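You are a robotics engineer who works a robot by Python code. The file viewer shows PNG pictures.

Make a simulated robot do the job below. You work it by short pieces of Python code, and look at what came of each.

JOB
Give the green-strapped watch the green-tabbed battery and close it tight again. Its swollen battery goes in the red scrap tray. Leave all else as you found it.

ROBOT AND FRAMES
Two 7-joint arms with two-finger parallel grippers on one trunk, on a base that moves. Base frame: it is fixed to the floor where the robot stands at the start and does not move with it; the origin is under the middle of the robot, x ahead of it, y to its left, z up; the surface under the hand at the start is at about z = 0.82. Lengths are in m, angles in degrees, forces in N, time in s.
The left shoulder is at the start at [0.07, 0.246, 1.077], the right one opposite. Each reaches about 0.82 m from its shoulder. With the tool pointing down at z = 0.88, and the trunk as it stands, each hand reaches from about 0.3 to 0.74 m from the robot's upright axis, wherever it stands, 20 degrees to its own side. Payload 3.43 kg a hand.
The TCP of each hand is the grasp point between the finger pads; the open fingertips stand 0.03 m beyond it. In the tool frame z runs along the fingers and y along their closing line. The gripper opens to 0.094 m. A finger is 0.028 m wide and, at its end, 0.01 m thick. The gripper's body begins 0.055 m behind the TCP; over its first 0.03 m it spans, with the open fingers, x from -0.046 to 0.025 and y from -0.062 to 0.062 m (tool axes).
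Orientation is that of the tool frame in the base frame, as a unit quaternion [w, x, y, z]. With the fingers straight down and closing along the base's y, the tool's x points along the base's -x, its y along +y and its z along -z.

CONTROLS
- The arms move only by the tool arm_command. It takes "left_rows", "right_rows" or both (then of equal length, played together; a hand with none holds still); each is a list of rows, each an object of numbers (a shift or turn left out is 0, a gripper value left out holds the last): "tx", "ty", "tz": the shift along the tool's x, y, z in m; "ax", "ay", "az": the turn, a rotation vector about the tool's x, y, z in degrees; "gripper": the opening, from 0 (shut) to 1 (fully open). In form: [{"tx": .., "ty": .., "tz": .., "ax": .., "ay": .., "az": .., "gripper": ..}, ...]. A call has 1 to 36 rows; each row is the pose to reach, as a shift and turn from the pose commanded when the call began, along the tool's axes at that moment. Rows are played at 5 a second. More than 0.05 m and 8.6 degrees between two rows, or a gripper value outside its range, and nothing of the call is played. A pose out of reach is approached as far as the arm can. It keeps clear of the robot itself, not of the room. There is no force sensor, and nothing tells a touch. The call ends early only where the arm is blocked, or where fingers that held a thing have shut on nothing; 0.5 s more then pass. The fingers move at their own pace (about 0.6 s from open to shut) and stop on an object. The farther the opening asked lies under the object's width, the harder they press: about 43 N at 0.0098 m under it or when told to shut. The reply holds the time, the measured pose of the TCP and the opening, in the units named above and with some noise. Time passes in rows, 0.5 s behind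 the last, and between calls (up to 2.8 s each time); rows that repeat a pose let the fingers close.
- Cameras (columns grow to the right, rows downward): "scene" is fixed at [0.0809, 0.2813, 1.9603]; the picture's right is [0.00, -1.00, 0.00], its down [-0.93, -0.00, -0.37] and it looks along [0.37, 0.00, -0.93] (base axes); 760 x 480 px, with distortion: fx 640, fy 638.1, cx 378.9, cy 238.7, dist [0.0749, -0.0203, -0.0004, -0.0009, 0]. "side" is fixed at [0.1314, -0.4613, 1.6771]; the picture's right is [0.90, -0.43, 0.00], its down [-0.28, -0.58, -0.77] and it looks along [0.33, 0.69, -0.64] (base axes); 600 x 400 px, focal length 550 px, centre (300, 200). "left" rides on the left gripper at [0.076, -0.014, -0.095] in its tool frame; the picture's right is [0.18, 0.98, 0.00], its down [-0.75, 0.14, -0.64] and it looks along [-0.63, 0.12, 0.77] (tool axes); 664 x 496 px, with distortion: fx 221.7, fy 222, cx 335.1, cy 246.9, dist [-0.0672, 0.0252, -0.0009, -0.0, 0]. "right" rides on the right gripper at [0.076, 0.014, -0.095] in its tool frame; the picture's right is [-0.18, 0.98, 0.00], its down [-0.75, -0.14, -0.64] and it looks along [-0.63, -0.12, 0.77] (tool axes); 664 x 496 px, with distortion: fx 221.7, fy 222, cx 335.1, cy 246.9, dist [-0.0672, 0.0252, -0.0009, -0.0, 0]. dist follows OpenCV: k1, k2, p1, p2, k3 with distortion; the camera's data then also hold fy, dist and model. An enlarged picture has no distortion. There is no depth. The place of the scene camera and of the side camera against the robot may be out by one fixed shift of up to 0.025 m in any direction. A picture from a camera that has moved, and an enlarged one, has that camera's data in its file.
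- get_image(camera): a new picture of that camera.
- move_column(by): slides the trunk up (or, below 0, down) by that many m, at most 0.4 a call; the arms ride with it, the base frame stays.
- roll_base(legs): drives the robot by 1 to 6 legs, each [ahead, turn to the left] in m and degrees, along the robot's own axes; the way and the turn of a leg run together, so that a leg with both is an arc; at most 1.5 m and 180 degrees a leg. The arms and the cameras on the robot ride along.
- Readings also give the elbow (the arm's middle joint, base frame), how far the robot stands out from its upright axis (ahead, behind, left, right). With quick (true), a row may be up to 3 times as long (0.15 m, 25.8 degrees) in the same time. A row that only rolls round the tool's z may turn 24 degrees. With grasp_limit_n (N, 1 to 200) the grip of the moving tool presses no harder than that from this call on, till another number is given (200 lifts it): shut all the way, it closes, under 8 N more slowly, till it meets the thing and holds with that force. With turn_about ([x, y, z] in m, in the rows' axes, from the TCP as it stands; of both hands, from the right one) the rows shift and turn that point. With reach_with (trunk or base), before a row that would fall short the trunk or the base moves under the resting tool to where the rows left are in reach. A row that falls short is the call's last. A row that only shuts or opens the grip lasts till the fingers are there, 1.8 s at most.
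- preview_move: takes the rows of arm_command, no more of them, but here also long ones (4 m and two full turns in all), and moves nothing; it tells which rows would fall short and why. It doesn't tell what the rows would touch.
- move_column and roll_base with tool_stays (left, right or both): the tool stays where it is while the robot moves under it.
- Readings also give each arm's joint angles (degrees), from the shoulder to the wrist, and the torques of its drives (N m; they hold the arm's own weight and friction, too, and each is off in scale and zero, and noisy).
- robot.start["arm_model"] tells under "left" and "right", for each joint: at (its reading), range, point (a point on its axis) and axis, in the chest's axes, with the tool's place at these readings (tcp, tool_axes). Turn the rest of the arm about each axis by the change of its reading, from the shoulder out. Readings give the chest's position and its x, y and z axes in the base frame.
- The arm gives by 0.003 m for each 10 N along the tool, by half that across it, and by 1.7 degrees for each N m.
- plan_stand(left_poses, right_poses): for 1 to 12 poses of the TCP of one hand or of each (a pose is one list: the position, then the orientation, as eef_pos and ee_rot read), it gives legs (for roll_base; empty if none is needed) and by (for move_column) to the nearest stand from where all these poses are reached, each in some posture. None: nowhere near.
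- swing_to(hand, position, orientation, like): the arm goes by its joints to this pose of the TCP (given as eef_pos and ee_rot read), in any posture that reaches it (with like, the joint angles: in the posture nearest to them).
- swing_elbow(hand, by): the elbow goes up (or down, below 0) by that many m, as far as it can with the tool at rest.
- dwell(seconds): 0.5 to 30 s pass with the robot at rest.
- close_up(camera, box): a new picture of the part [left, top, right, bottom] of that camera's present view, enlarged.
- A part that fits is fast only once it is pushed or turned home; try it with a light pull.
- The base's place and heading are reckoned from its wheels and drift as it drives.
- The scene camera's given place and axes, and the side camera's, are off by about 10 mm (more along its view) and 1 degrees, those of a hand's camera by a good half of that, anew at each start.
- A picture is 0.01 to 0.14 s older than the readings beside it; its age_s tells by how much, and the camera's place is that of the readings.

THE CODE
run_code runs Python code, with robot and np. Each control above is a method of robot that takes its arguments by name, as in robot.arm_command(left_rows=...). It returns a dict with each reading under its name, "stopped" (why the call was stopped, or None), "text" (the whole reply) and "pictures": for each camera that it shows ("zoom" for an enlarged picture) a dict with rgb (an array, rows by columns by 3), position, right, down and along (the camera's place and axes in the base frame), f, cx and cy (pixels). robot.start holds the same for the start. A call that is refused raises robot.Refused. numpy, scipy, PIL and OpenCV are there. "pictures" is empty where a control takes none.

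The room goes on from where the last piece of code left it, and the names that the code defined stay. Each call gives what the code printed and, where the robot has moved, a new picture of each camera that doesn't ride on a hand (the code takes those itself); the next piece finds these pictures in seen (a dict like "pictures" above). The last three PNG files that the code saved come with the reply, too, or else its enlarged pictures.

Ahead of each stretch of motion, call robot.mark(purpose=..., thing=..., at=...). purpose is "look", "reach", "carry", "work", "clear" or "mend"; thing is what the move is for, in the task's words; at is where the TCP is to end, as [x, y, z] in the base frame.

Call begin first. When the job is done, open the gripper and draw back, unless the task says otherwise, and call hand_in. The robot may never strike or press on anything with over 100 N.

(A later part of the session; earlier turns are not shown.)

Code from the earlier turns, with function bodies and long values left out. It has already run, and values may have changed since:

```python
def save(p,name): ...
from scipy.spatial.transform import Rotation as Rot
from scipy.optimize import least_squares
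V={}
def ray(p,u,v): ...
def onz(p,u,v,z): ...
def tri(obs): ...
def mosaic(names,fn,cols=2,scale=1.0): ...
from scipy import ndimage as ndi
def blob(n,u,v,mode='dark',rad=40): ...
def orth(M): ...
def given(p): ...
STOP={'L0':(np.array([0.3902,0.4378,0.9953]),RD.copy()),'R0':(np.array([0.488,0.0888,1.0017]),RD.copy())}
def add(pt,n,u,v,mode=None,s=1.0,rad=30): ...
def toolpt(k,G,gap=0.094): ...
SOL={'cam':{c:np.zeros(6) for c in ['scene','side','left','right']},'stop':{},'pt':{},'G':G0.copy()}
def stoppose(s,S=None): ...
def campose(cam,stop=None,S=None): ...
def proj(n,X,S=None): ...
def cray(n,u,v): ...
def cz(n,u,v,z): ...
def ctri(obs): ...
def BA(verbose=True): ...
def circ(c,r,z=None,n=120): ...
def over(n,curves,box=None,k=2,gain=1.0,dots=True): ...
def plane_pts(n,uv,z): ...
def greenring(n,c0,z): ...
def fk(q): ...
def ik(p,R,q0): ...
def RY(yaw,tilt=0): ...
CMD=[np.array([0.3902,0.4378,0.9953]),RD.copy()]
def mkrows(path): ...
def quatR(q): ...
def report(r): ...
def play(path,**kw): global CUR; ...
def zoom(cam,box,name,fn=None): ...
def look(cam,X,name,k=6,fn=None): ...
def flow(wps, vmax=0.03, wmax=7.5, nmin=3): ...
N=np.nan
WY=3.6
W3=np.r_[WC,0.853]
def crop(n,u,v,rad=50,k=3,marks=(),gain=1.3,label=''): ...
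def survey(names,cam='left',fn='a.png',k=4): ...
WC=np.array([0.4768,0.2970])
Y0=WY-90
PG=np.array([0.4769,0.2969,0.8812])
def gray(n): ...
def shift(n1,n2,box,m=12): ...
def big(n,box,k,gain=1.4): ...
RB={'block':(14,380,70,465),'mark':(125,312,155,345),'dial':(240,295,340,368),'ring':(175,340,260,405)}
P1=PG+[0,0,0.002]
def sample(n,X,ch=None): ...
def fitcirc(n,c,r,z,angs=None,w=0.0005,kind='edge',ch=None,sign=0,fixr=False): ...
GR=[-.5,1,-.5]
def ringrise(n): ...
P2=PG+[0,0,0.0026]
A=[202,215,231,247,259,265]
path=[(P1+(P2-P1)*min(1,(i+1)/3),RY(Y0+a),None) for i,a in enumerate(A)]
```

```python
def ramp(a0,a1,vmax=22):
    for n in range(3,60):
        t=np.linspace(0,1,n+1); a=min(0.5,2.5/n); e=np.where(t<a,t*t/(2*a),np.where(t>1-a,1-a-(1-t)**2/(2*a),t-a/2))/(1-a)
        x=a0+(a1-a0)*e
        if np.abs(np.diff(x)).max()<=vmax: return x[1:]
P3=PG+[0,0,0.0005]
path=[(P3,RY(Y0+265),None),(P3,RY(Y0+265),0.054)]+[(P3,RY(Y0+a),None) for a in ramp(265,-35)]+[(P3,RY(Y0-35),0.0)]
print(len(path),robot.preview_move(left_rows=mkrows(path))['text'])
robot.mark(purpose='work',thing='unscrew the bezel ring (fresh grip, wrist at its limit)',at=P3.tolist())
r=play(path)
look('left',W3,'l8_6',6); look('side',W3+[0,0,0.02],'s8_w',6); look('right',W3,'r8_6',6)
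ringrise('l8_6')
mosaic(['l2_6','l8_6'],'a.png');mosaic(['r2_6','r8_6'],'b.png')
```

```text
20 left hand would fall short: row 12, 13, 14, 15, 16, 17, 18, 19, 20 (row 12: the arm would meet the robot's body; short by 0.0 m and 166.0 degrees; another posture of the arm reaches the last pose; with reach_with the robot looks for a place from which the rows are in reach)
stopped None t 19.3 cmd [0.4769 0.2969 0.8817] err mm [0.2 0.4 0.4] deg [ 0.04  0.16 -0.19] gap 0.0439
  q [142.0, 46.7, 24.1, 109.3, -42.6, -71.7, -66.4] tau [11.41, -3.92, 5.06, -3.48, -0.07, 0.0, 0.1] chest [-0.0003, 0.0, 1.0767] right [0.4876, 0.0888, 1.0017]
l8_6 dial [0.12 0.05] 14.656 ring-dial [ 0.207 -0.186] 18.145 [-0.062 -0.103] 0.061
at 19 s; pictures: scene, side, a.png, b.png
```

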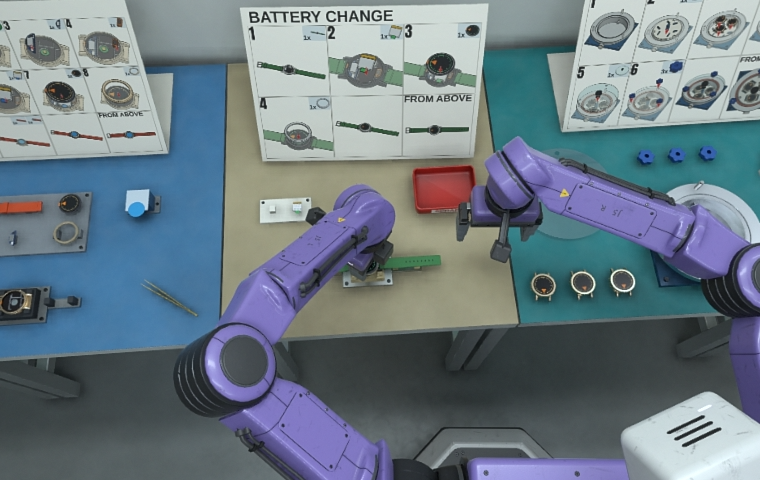

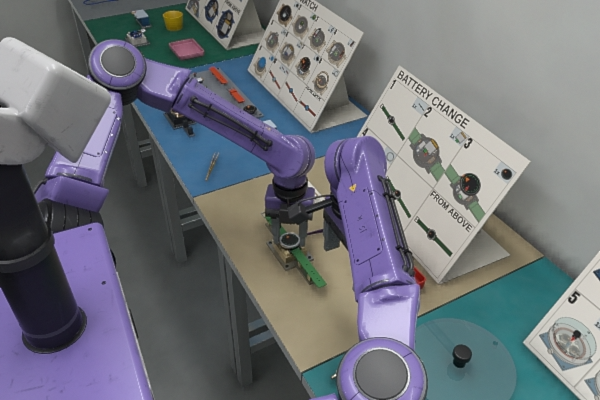

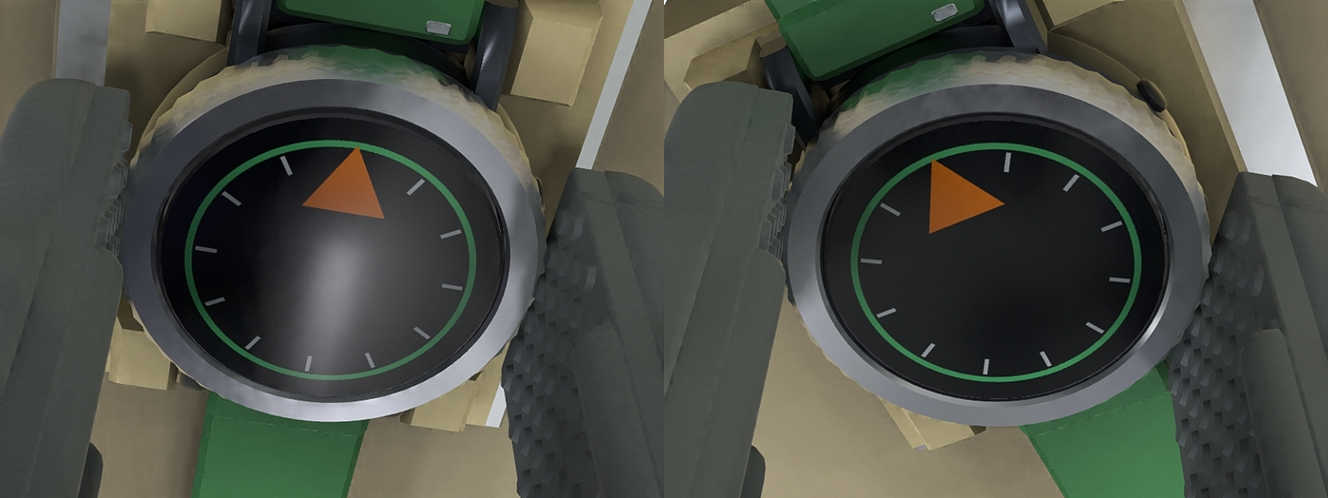

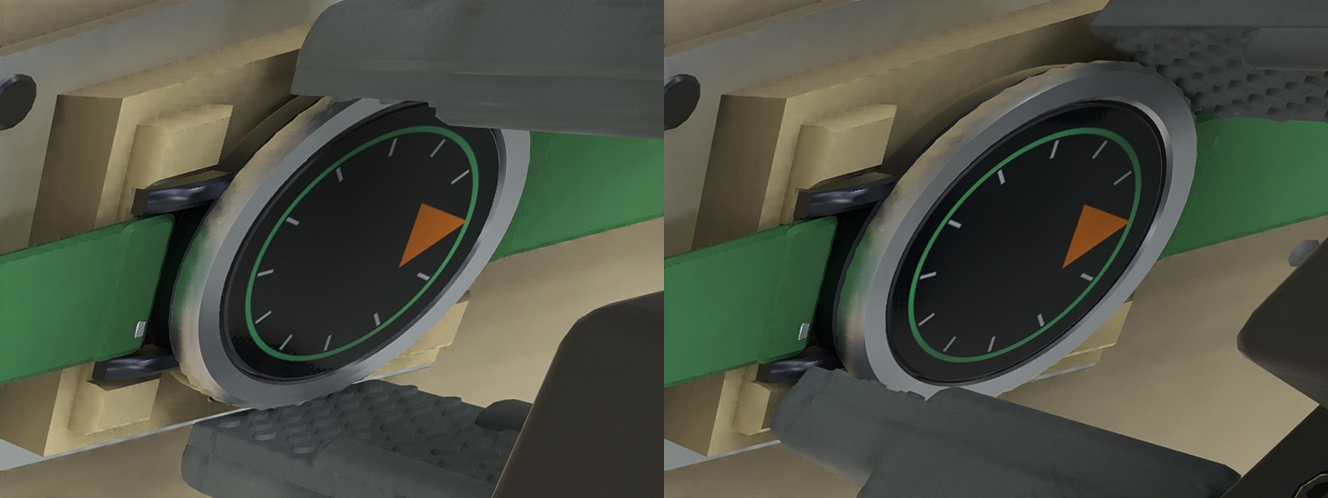

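```python
def mkrows(path):
    rows=[];prev=np.zeros(3)
    for p,R,g in path:
        t=CMD[1].T@(np.array(p)-CMD[0]); a=np.degrees(Rot.from_matrix(CMD[1].T@R).as_rotvec()); n=np.linalg.norm(a)
        if n>1e-6:
            b=a*(1-360/n)
            if np.linalg.norm(b-prev)<np.linalg.norm(a-prev): a=b
        prev=a
        row=dict(tx=float(t[0]),ty=float(t[1]),tz=float(t[2]),ax=float(a[0]),ay=float(a[1]),az=float(a[2]))
        if g is not None: row['gripper']=float(np.clip(g/0.094,0,1))
        rows.append(row)
    return rows
def go(path,**kw):
    t=robot.preview_move(left_rows=mkrows(path))['text']
    if 'every row' not in t: raise Exception(t)
    return play(path,**kw)
P4=P3+[0,0,0.0022]
path=[(P3+(P4-P3)*min(1,(i+1)/5),RY(Y0+a),None) for i,a in enumerate(ramp(-35,90,16))]
robot.mark(purpose='work',thing='unscrew the bezel ring',at=P4.tolist())
r=go(path)
look('left',W3,'l9_6',6); look('side',W3+[0,0,0.02],'s9_w',6); look('right',W3,'r9_6',6); look('scene',W3,'c9_6',6)
ringrise('l9_6')
print(shift('r8_6','r9_6',(390,125,485,265)),shift('r8_6','r9_6',RB['block']))
mosaic(['l8_6','l9_6'],'a.png');mosaic(['r8_6','r9_6'],'b.png');mosaic(['s9_w','c9_6'],'c.png')
```

```text
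stopped None t 21.9 cmd [0.4769 0.2969 0.8839] err mm [-0.2  0.3 -0.1] deg [-0.23 -0.12 -0.16] gap 0.0439
  q [150.1, 19.0, 2.6, 109.6, -13.4, -49.9, 29.3] tau [12.13, -2.38, 1.95, -5.27, 0.08, 0.19, 0.14] chest [-0.0003, 0.0, 1.0774] right [0.4876, 0.0888, 1.0017]
l9_6 dial [ 0.25 -0.15] 14.62 ring-dial [-0.326  0.099] 18.529 [-0.221 -0.01 ] 0.016
(array([ 8.2, -1.6]), 0.61) (array([0.2, 0. ]), 0.87)
at 22 s; pictures: scene, side, a.png, b.png, c.png
```

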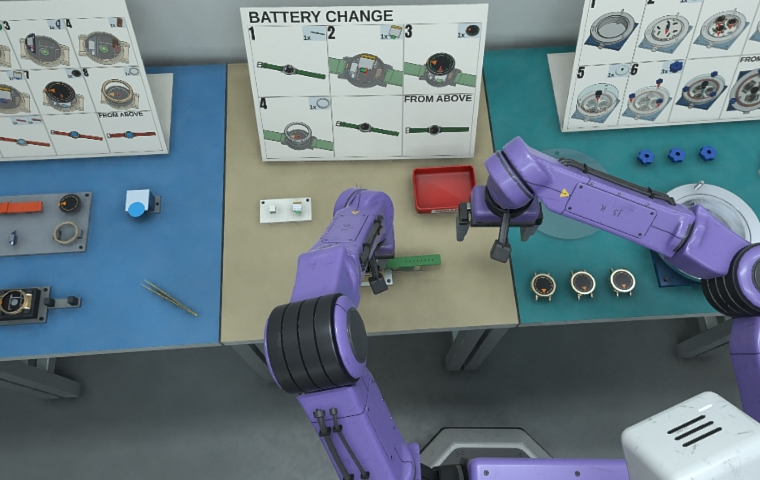

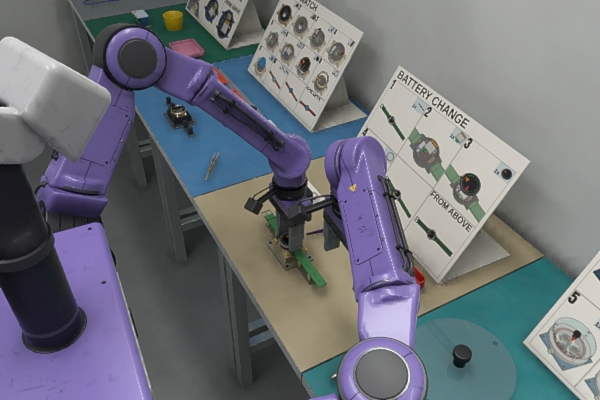

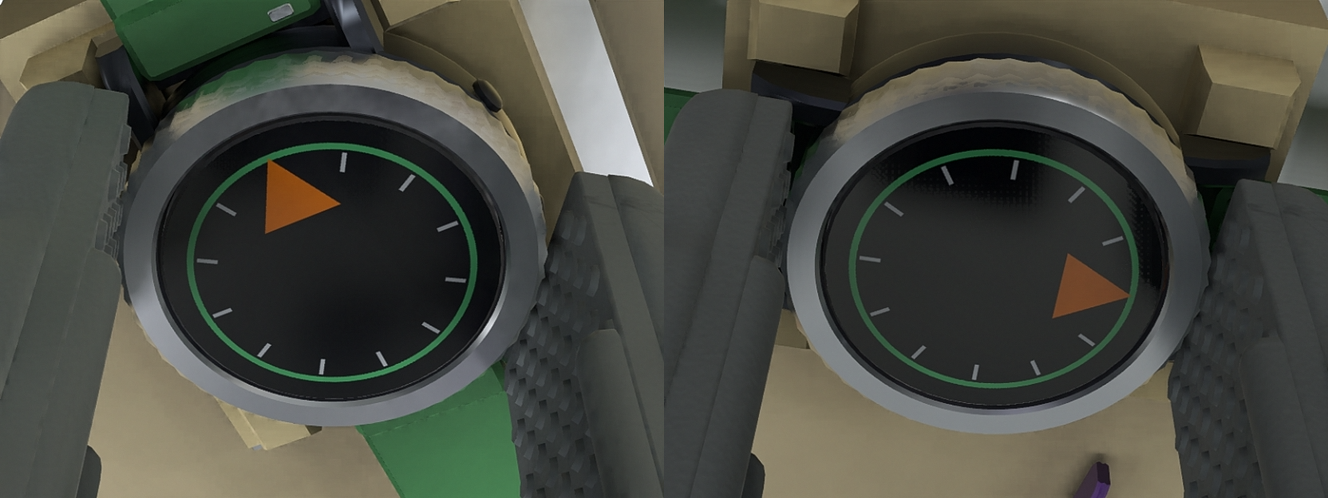

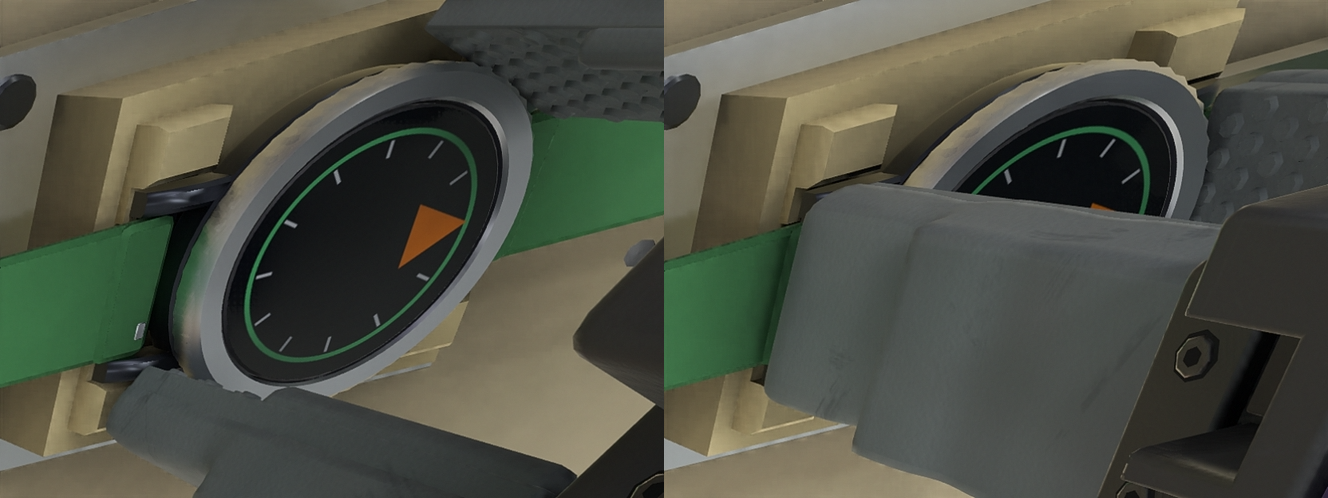

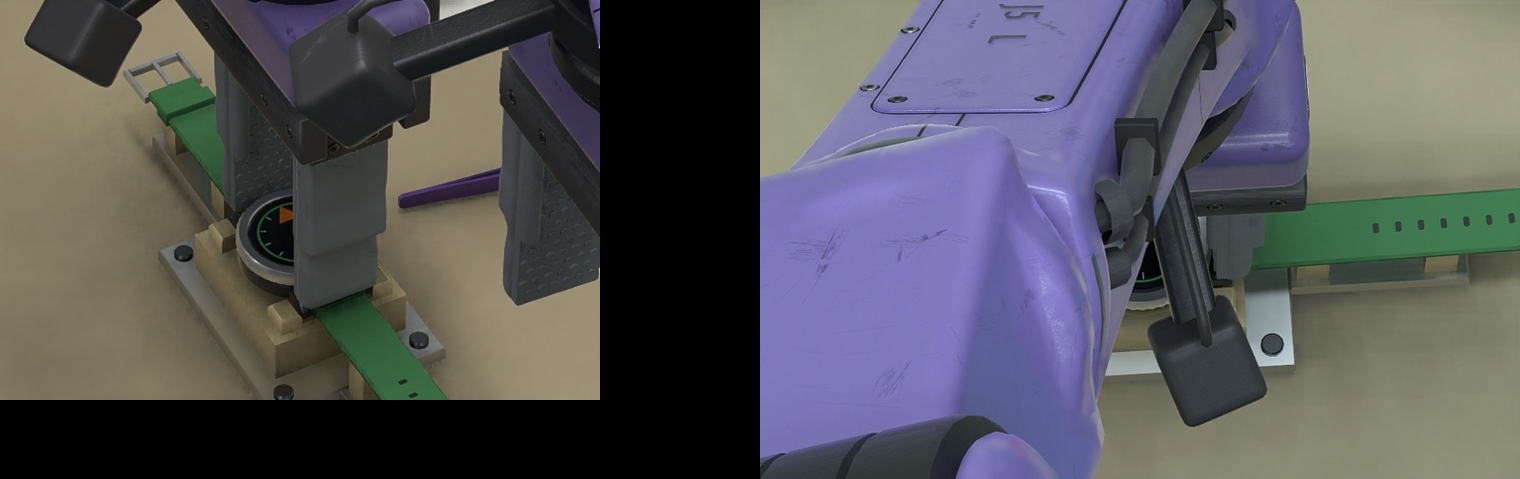

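```python
path=[(P4,RY(Y0+a),None) for i,a in enumerate(ramp(90,262,18))]
r=go(path)
look('left',W3,'l10_6',6); look('side',W3+[0,0,0.02],'s10_w',6); look('right',W3,'r10_6',6); look('scene',W3,'c10_6',6)
ringrise('l10_6')
print(shift('r9_6','r10_6',(390,125,485,185)),shift('r9_6','r10_6',RB['block']))
mosaic(['l7_6','l10_6'],'a.png');mosaic(['r7_6','r10_6'],'b.png');mosaic(['s10_w','c10_6'],'c.png')
```

```text
stopped None t 24.8 cmd [0.4769 0.2969 0.8839] err mm [ 0.2  0.1 -0.1] deg [-0.22  0.12  0.27] gap 0.0439
  q [145.1, -15.9, -18.5, 109.3, 47.9, -52.8, 157.3] tau [11.99, 0.02, -3.18, -5.33, 0.23, 0.06, 0.16] chest [-0.0005, 0.0009, 1.0776] right [0.4876, 0.0888, 1.0017]
l10_6 dial [ 0.66 -0.16] 14.571 ring-dial [-0.694  0.107] 18.52 [-0.568  0.029] 0.011
(array([-4.8,  1. ]), 0.63) (array([-0.4,  0.6]), 0.99)
at 25 s; pictures: scene, side, a.png, b.png, c.png
```

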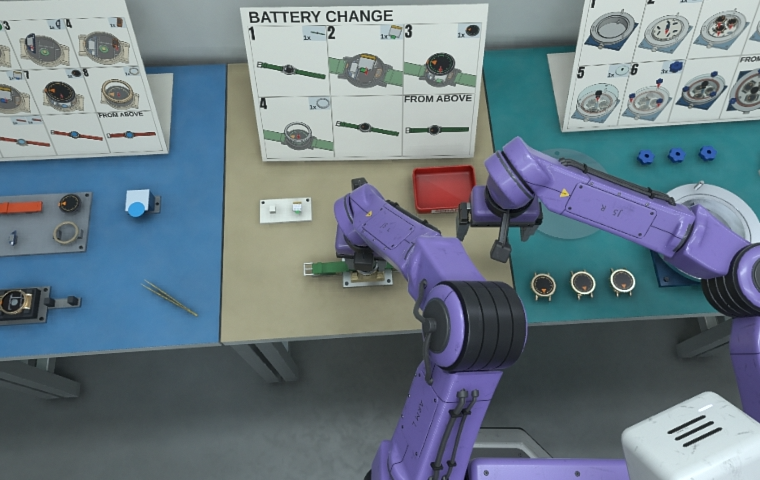

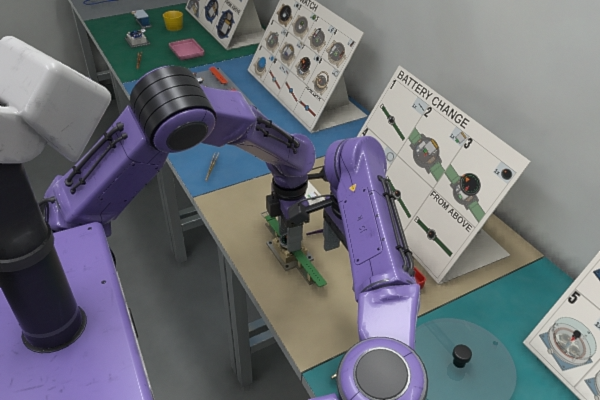

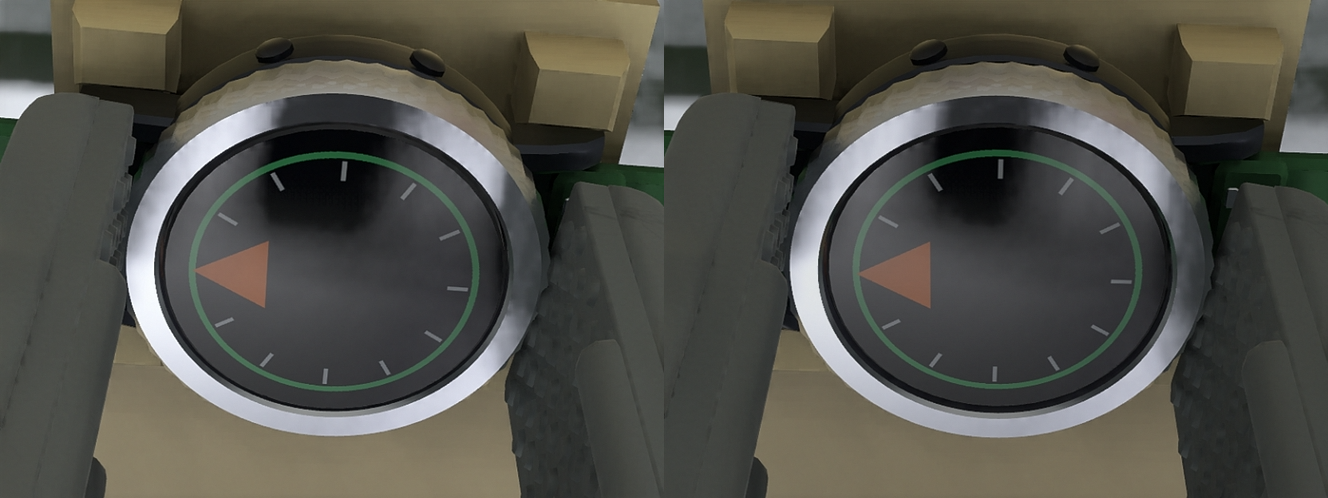

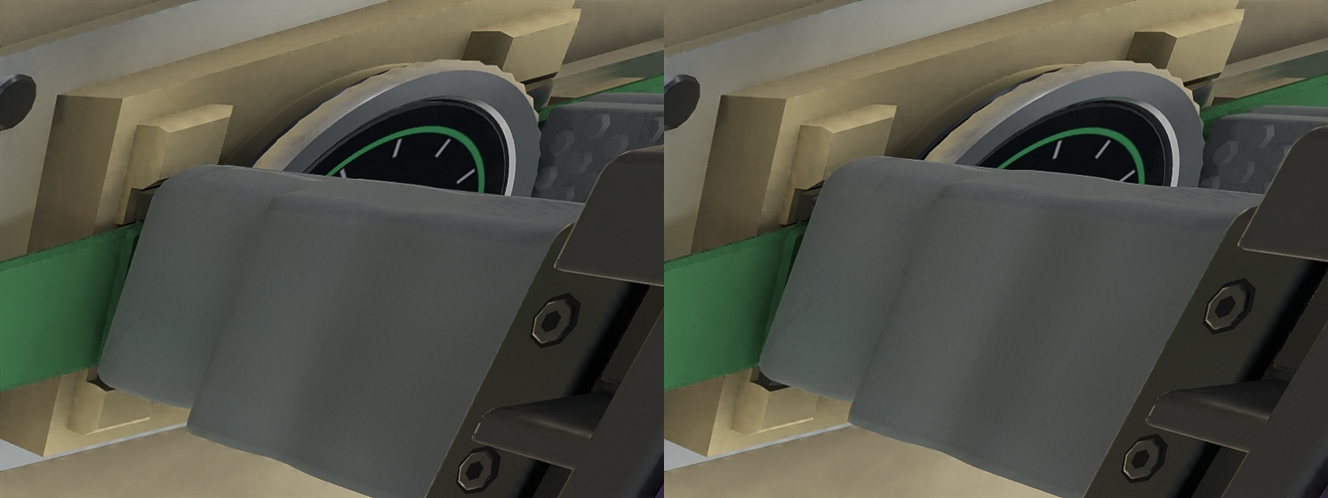

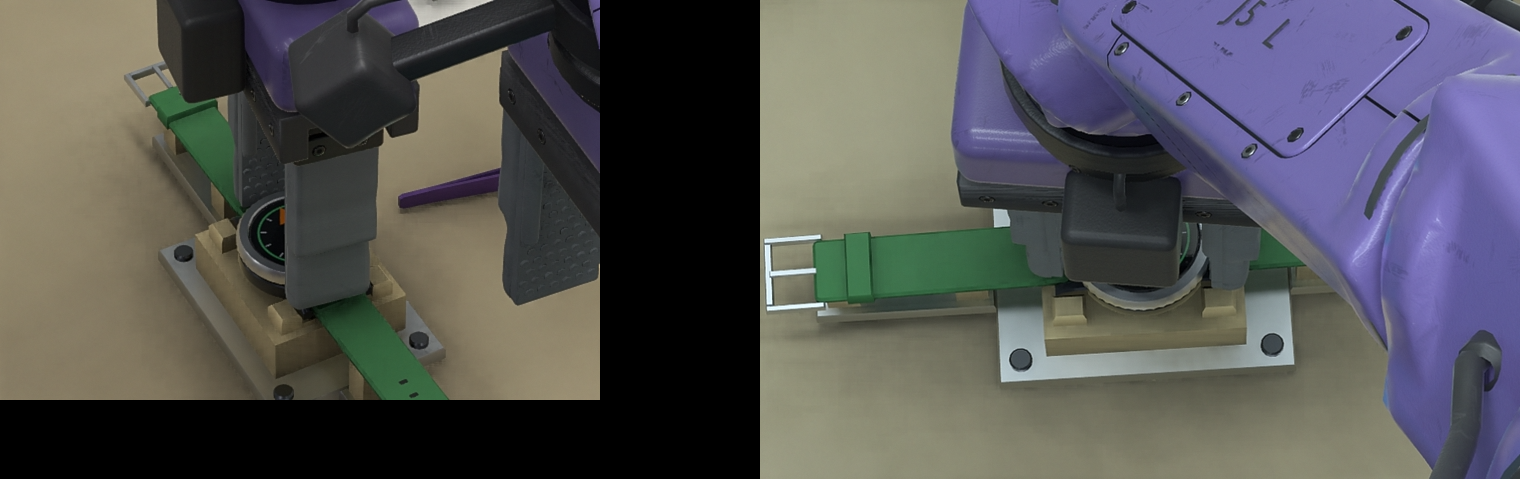

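```python
for n in ['s4_w','s7_w','s9_w','s10_w']: print(n,shift('s3_w',n,(120,62,160,110)),shift('s3_w',n,(375,360,430,387)),shift('s3_w',n,(160,240,200,275)))
for n in ['r2_6','r7_6','r8_6','r9_6','r10_6']: print(n,fitcirc(n,WC+[0,0.0003],0.0147,0.8565,angs=np.arange(125,205,2),w=0.0015,kind='peak',ch=GR,fixr=True))
for n in ['s2_w','s7_w','s8_w','s9_w','s10_w']: print(n,fitcirc(n,WC+[0,0.0003],0.0147,0.8565,angs=np.arange(110,200,2),w=0.002,kind='peak',ch=GR,fixr=True))
mosaic([big('s8_w',(215,190,335,330),5),big('s10_w',(215,190,335,330),5)],'a.png')
```

```text
s4_w (array([ 0.2, -1. ]), 0.99) (array([-0.2, -1. ]), 0.97) (array([0., 0.]), 1.0)
s7_w (array([ 0. , -1.6]), 0.99) (array([ 0. , -2.8]), 0.93) (array([0., 0.]), 1.0)
s9_w (array([ 0. , -3.6]), 0.88) (array([ 0. , -2.2]), 0.92) (array([0., 0.]), 0.99)
s10_w (array([0.2, 0. ]), 0.99) (array([ 0.4, -2.2]), 0.93) (array([0., 0.]), 1.0)
r2_6 (array([0.4769, 0.2972]), 0.0147, np.float64(4.01440745288837e-06))
r7_6 (array([0.4771, 0.2981]), 0.0147, np.float64(4.143596785906138e-06))
r8_6 (array([0.4771, 0.2971]), 0.0147, np.float64(5.368964156339355e-06))
r9_6 (array([0.4772, 0.2983]), 0.0147, np.float64(8.654420750926588e-06))
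r10_6 (array([0.4772, 0.2976]), 0.0147, np.float64(1.0230824733102953e-05))
s2_w (array([0.477 , 0.2973]), 0.0147, np.float64(0.00018283389770464877))
s7_w (array([0.4773, 0.2983]), 0.0147, np.float64(1.0018450209712051e-05))
s8_w (array([0.4771, 0.2972]), 0.0147, np.float64(1.638805605455075e-05))
s9_w (array([0.4775, 0.2984]), 0.0147, np.float64(9.987068678593558e-06))
s10_w (array([0.4773, 0.2978]), 0.0147, np.float64(1.03460737424909e-05))
at 25 s; pictures: a.png
```

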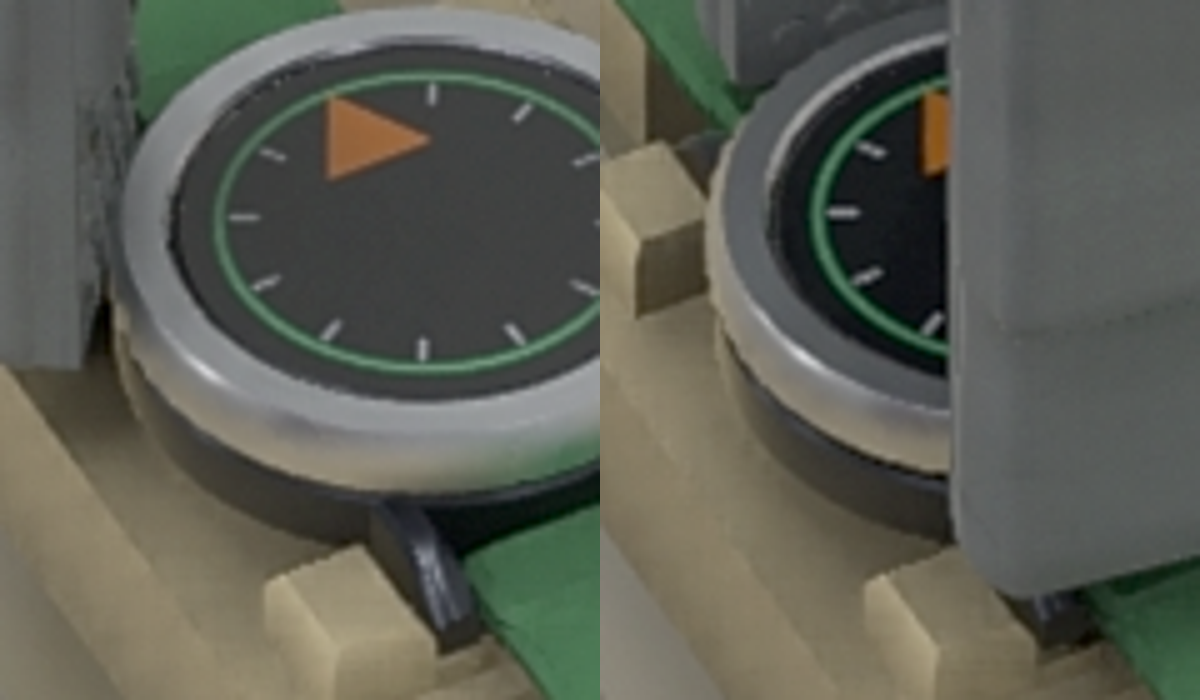

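```python
P5=P4+[0,0,0.002]
robot.mark(purpose='work',thing='light pull on the bezel ring',at=P5.tolist())
r=go([(P4+[0,0,0.001],CMD[1],None),(P5,CMD[1],None)])
look('left',W3,'l11_6',6); look('side',W3+[0,0,0.02],'s11_w',6); look('right',W3,'r11_6',6)
ringrise('l11_6')
def straps(n): print(n,'buckle',shift('s3_w',n,(120,62,160,110)),'tip',shift('s3_w',n,(375,360,430,387)))
straps('s11_w')
mosaic(['l10_6','l11_6'],'a.png');mosaic(['r10_6','r11_6'],'b.png')
```

```text
stopped None t 25.5 cmd [0.4769 0.2969 0.8859] err mm [ 0.3  0.9 -1.2] deg [-0.11  0.23  0.16] gap 0.0439
  q [145.3, -16.0, -18.5, 109.3, 47.9, -53.1, 157.4] tau [12.99, 0.16, -3.23, -5.22, 0.06, 0.06, 0.1] chest [-0.0004, 0.0009, 1.0776] right [0.4877, 0.0887, 1.0017]
l11_6 dial [ 0.66 -0.16] 14.572 ring-dial [-0.697  0.112] 18.525 [-0.577  0.014] 0.011
s11_w buckle (array([ 0.4, -3. ]), 0.99) tip (array([ 0.2, -4.6]), 0.88)
at 25 s; pictures: scene, side, a.png, b.png
```

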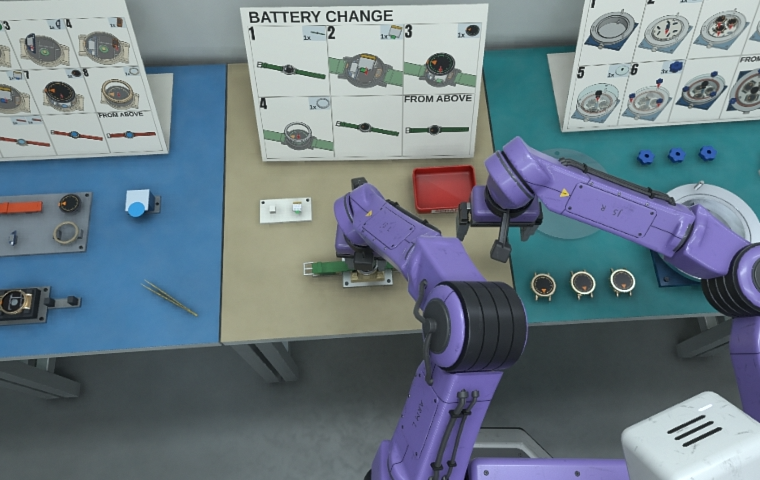

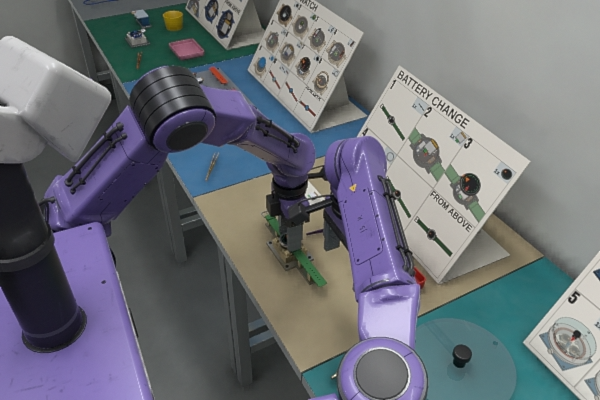

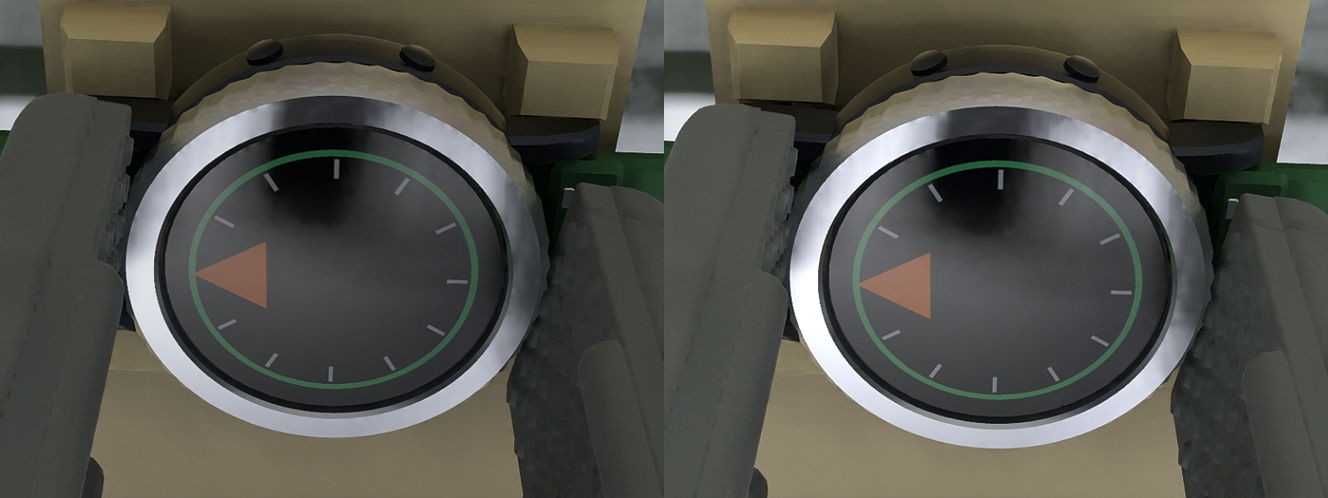

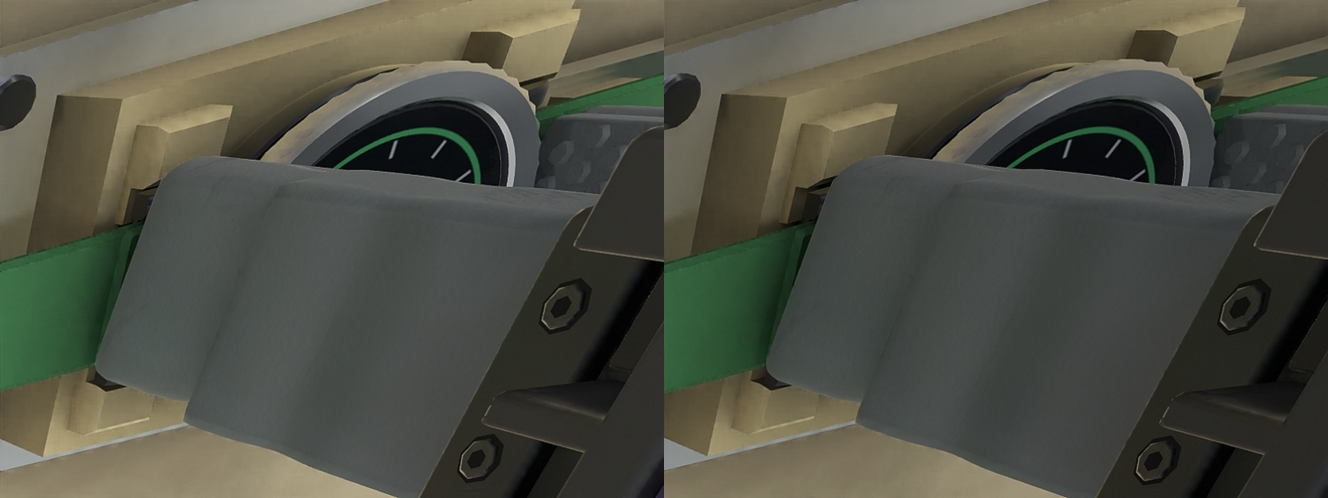

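```python
P6=PG+[0,0,0.0011]; P7=P6+[0,0,0.0026]
robot.mark(purpose='work',thing='unscrew the bezel ring (fresh grip, wrist at its limit)',at=P7.tolist())
path=[(P6+[0,0,0.001],RY(Y0+262),None),(P6,RY(Y0+262),None),(P6,RY(Y0+262),0.054)]+[(P6,RY(Y0+a),None) for a in ramp(262,-38)]+[(P6,RY(Y0-38),0.0)]
r=go(path)
look('left',W3,'l12_6',6); ringrise('l12_6')
assert abs(r['left_finger_gap']-0.0435)<0.0015 and not r['stopped']
path=[(P6+(P7-P6)*min(1,(i+1)/6),RY(Y0+a),None) for i,a in enumerate(ramp(-38,165,18))]
r=go(path)
look('left',W3,'l13_6',6); look('side',W3+[0,0,0.02],'s13_w',6); look('right',W3,'r13_6',6)
ringrise('l13_6'); straps('s13_w')
mosaic(['l12_6','l13_6'],'a.png');mosaic(['r2_6','r13_6'],'b.png')
```

```text
stopped None t 30.8 cmd [0.4769 0.2969 0.8823] err mm [1.1 1.  1.8] deg [-0.1  -0.31 -0.22] gap 0.0439
  q [141.6, 47.8, 25.0, 109.7, -43.8, -72.3, -68.5] tau [11.5, -3.48, 4.93, -2.95, -0.05, -0.01, 0.11] chest [-0.0015, 0.0011, 1.076] right [0.4876, 0.0888, 1.0017]
l12_6 dial [0.31 0.25] 14.664 ring-dial [-0.39  -0.339] 18.273 [-0.523 -0.318] 0.042
stopped None t 34.0 cmd [0.4769 0.2969 0.8849] err mm [0.7 0.1 0.1] deg [ 0.06 -0.25  0.2 ] gap 0.0439
  q [149.7, 2.6, -6.7, 109.6, 13.8, -46.1, 82.3] tau [12.16, -1.44, -0.31, -4.88, 0.15, 0.08, 0.09] chest [0.0007, 0.0006, 1.0774] right [0.4877, 0.0886, 1.0017]
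l13_6 dial [1.3  0.39] 14.323 ring-dial [-0.212 -0.135] 18.49 [ 0.025 -0.137] 0.253
s13_w buckle (array([ 0.4, -1. ]), 0.99) tip (array([-1.2,  0. ]), 0.78)
at 34 s; pictures: scene, side, a.png, b.png
```

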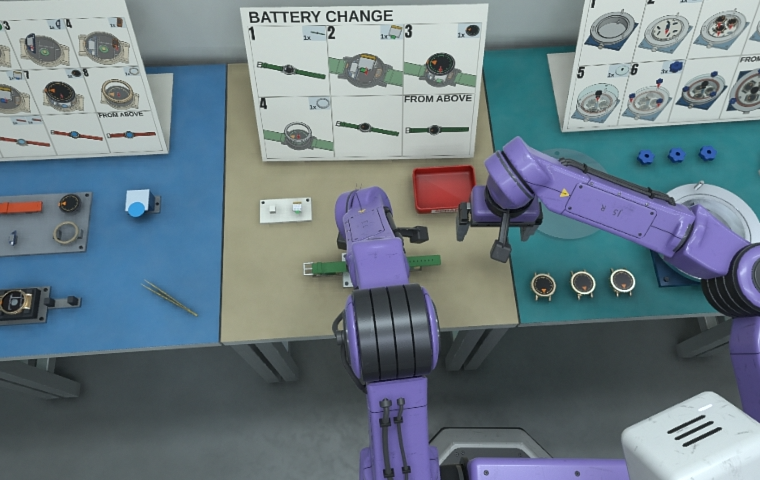

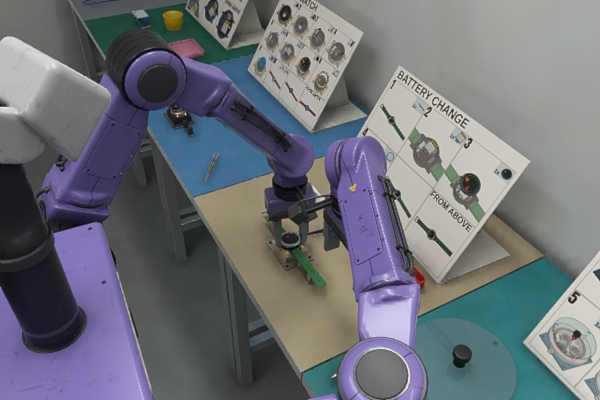

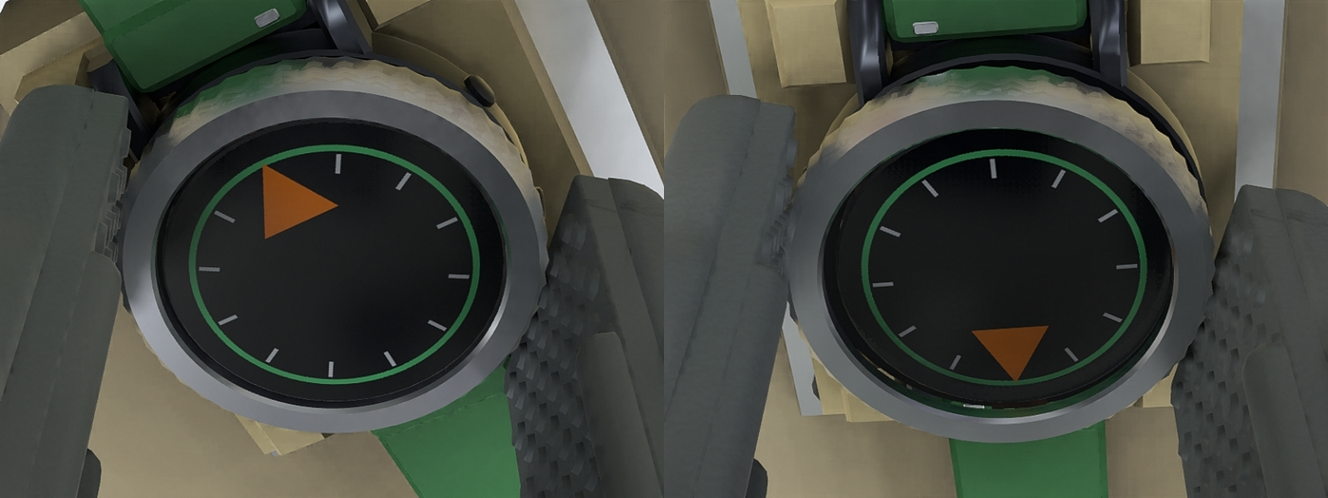

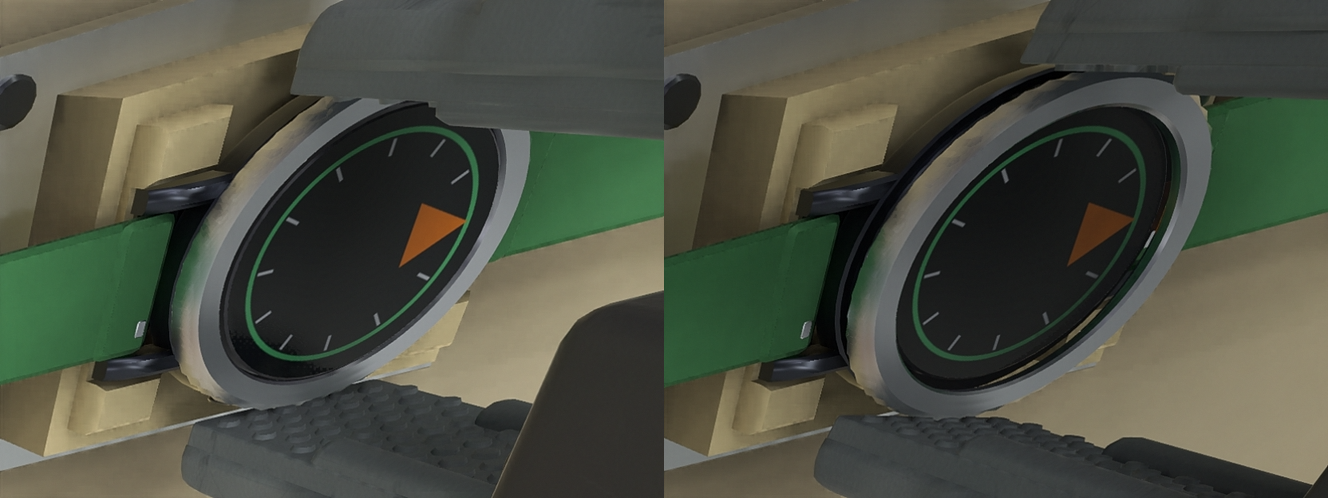

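```python
yaw=Y0+165; RP=np.array([0.42,0.46,0.8502]); Y1=WY+90
robot.mark(purpose='carry',thing='bezel ring',at=RP.tolist())
path=flow([[*CMD[0],yaw,0,N],[*CMD[0][:2],0.897,yaw,0,N],[0.45,0.375,0.908,yaw+7,0,N],[*RP[:2],0.866,Y1,0,N],[*RP,Y1,0,N]],vmax=0.024)
print(len(path)); r=go(path)
look('left',RP-[0,0,0.028],'l14',4,'a.png'); look('side',RP-[0,0,0.02],'s14',6); look('right',W3,'r14_6',6,'b.png'); look('side',W3,'s14w',6); look('scene',W3,'c14w',6)
mosaic(['s14','s14w','c14w'],'c.png')
```

```text
15
stopped None t 37.3 cmd [0.42   0.46   0.8502] err mm [1.6 0.8 1.7] deg [ 0.25 -0.07 -0.11] gap 0.0439
  q [148.7, 17.6, -26.4, 109.1, 10.4, -40.9, 72.9] tau [10.25, -4.14, -0.07, -5.05, -0.02, 0.08, -0.01] chest [0.0008, 0.0009, 1.0774] right [0.4877, 0.0888, 1.0017]
at 37 s; pictures: scene, side, a.png, b.png, c.png
```

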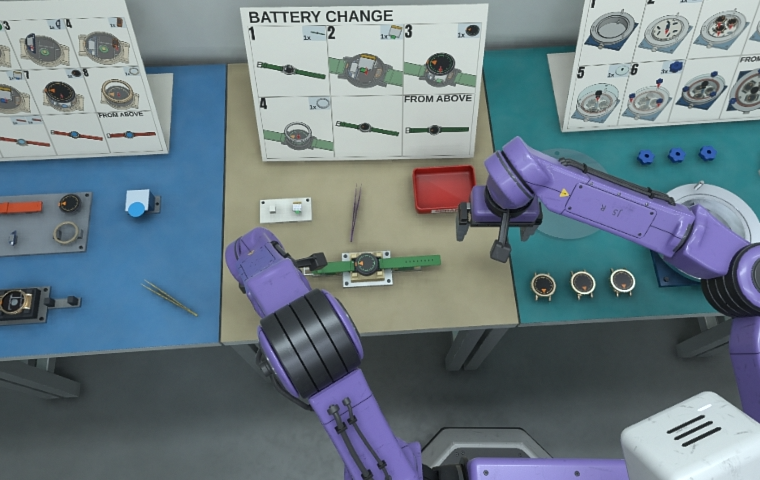

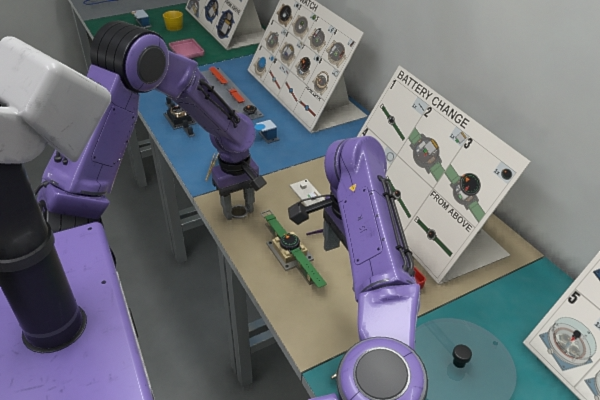

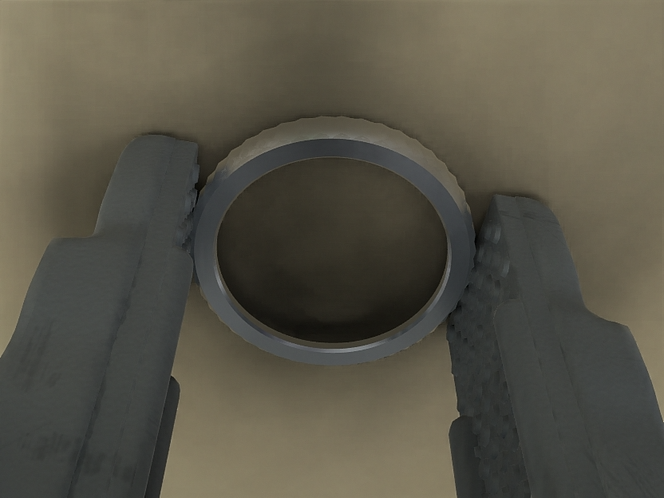

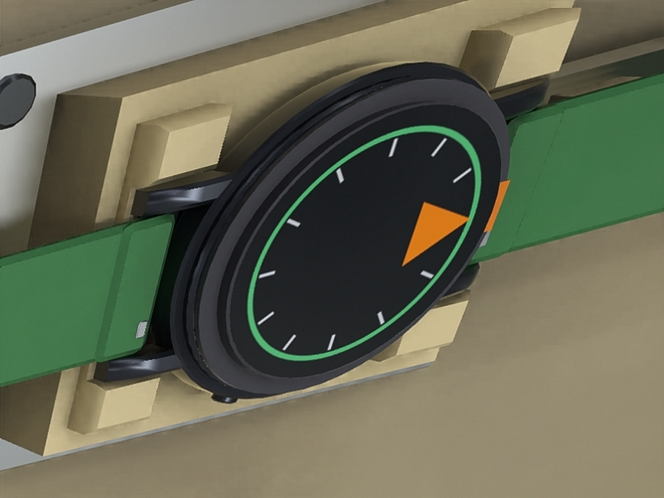

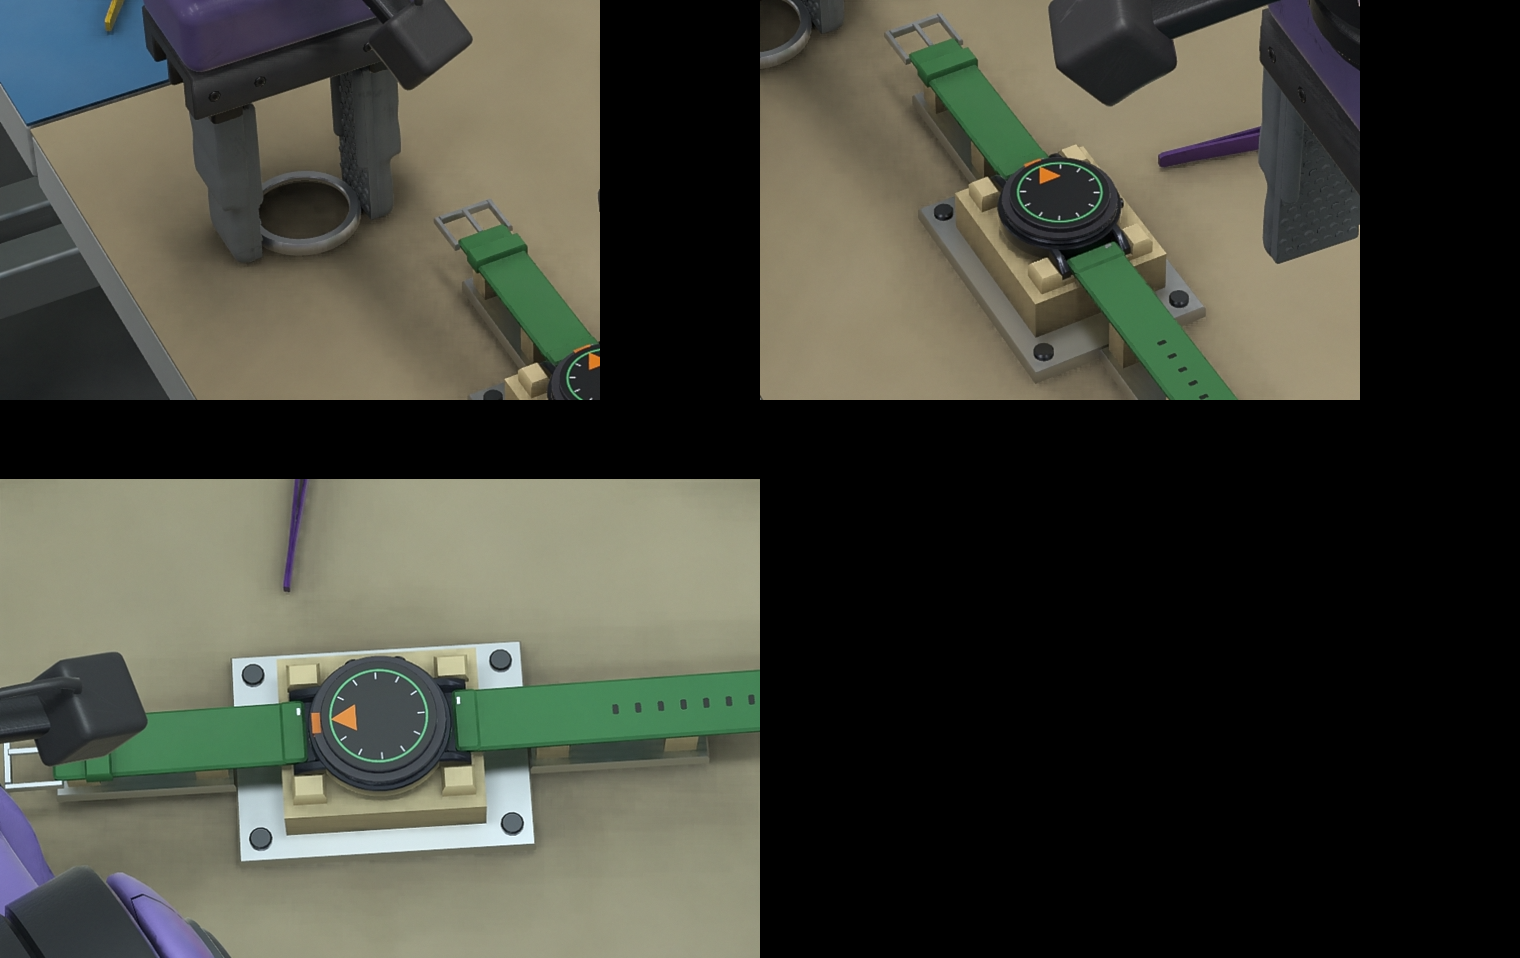

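```python
for n in ['r14_6','s14w','c14w']: print(n,fitcirc(n,WC,0.0147,0.8565,w=0.0015,kind='peak',ch=GR))
for n in ['r14_6','s14w','c14w']:
    for nm in ['boltNR','boltFR','boltNL','boltFL']:
        u,v=proj(n,SOL['pt'][nm])
        if 30<u<V[n]['rgb'].shape[1]-30 and 30<v<V[n]['rgb'].shape[0]-30: print(n,nm,(np.array(blob(n,u,v,'dark',22)[:2])-[u,v]).round(1))
ob=[('r14_6',*blob('r14_6',497,205,'orange',30)[:2]),('s14w',*blob('s14w',272,162,'orange',12)[:2]),('c14w',*blob('c14w',315,244,'orange',14)[:2])];print(ob,ctri(ob))
C=np.r_[fitcirc('c14w',WC,0.0147,0.8565,w=0.0015,kind='peak',ch=GR)[0],0.8565]
cs=[circ(C,0.0178,0.8565),circ(C,0.0178,0.8548),circ(C,0.0203,0.8548),circ(C,0.0203,0.853),circ(C,0.022,0.8505)]
over('s14w',cs,(220,135,380,275),6,2).save('a.png');over('r14_6',cs,(150,50,530,420),2.6,2.0).save('b.png');over('c14w',cs,(295,165,465,330),6,2).save('c.png')
```

```text
r14_6 (array([0.477 , 0.2976]), np.float64(0.014716880153114358), np.float64(7.083919206322779e-06))
s14w (array([0.4771, 0.2976]), np.float64(0.014703685021874325), np.float64(1.2891316448804778e-05))
c14w (array([0.477 , 0.2975]), np.float64(0.014714964840121544), np.float64(5.8387210715221335e-06))
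r14_6 boltFL [0. 0.]
s14w boltNR [ 0.  -0.1]
s14w boltFR [-0.1  0.1]
s14w boltNL [-0.   0.1]
s14w boltFL [10.5  2. ]
c14w boltNR [ 0.3 -0. ]
c14w boltFR [ 0.3 -0. ]
c14w boltNL [-0.3  0. ]
c14w boltFL [0.3 0. ]
[('r14_6', np.float64(496.6765432098765), np.float64(204.33086419753087)), ('s14w', np.float64(272.2315789473684), np.float64(162.44210526315788)), ('c14w', np.float64(315.4651162790698), np.float64(243.54651162790697))] (array([0.475 , 0.3167, 0.8549]), array([0.09, 0.06, 0.08]))
at 37 s; pictures: a.png, b.png, c.png
```

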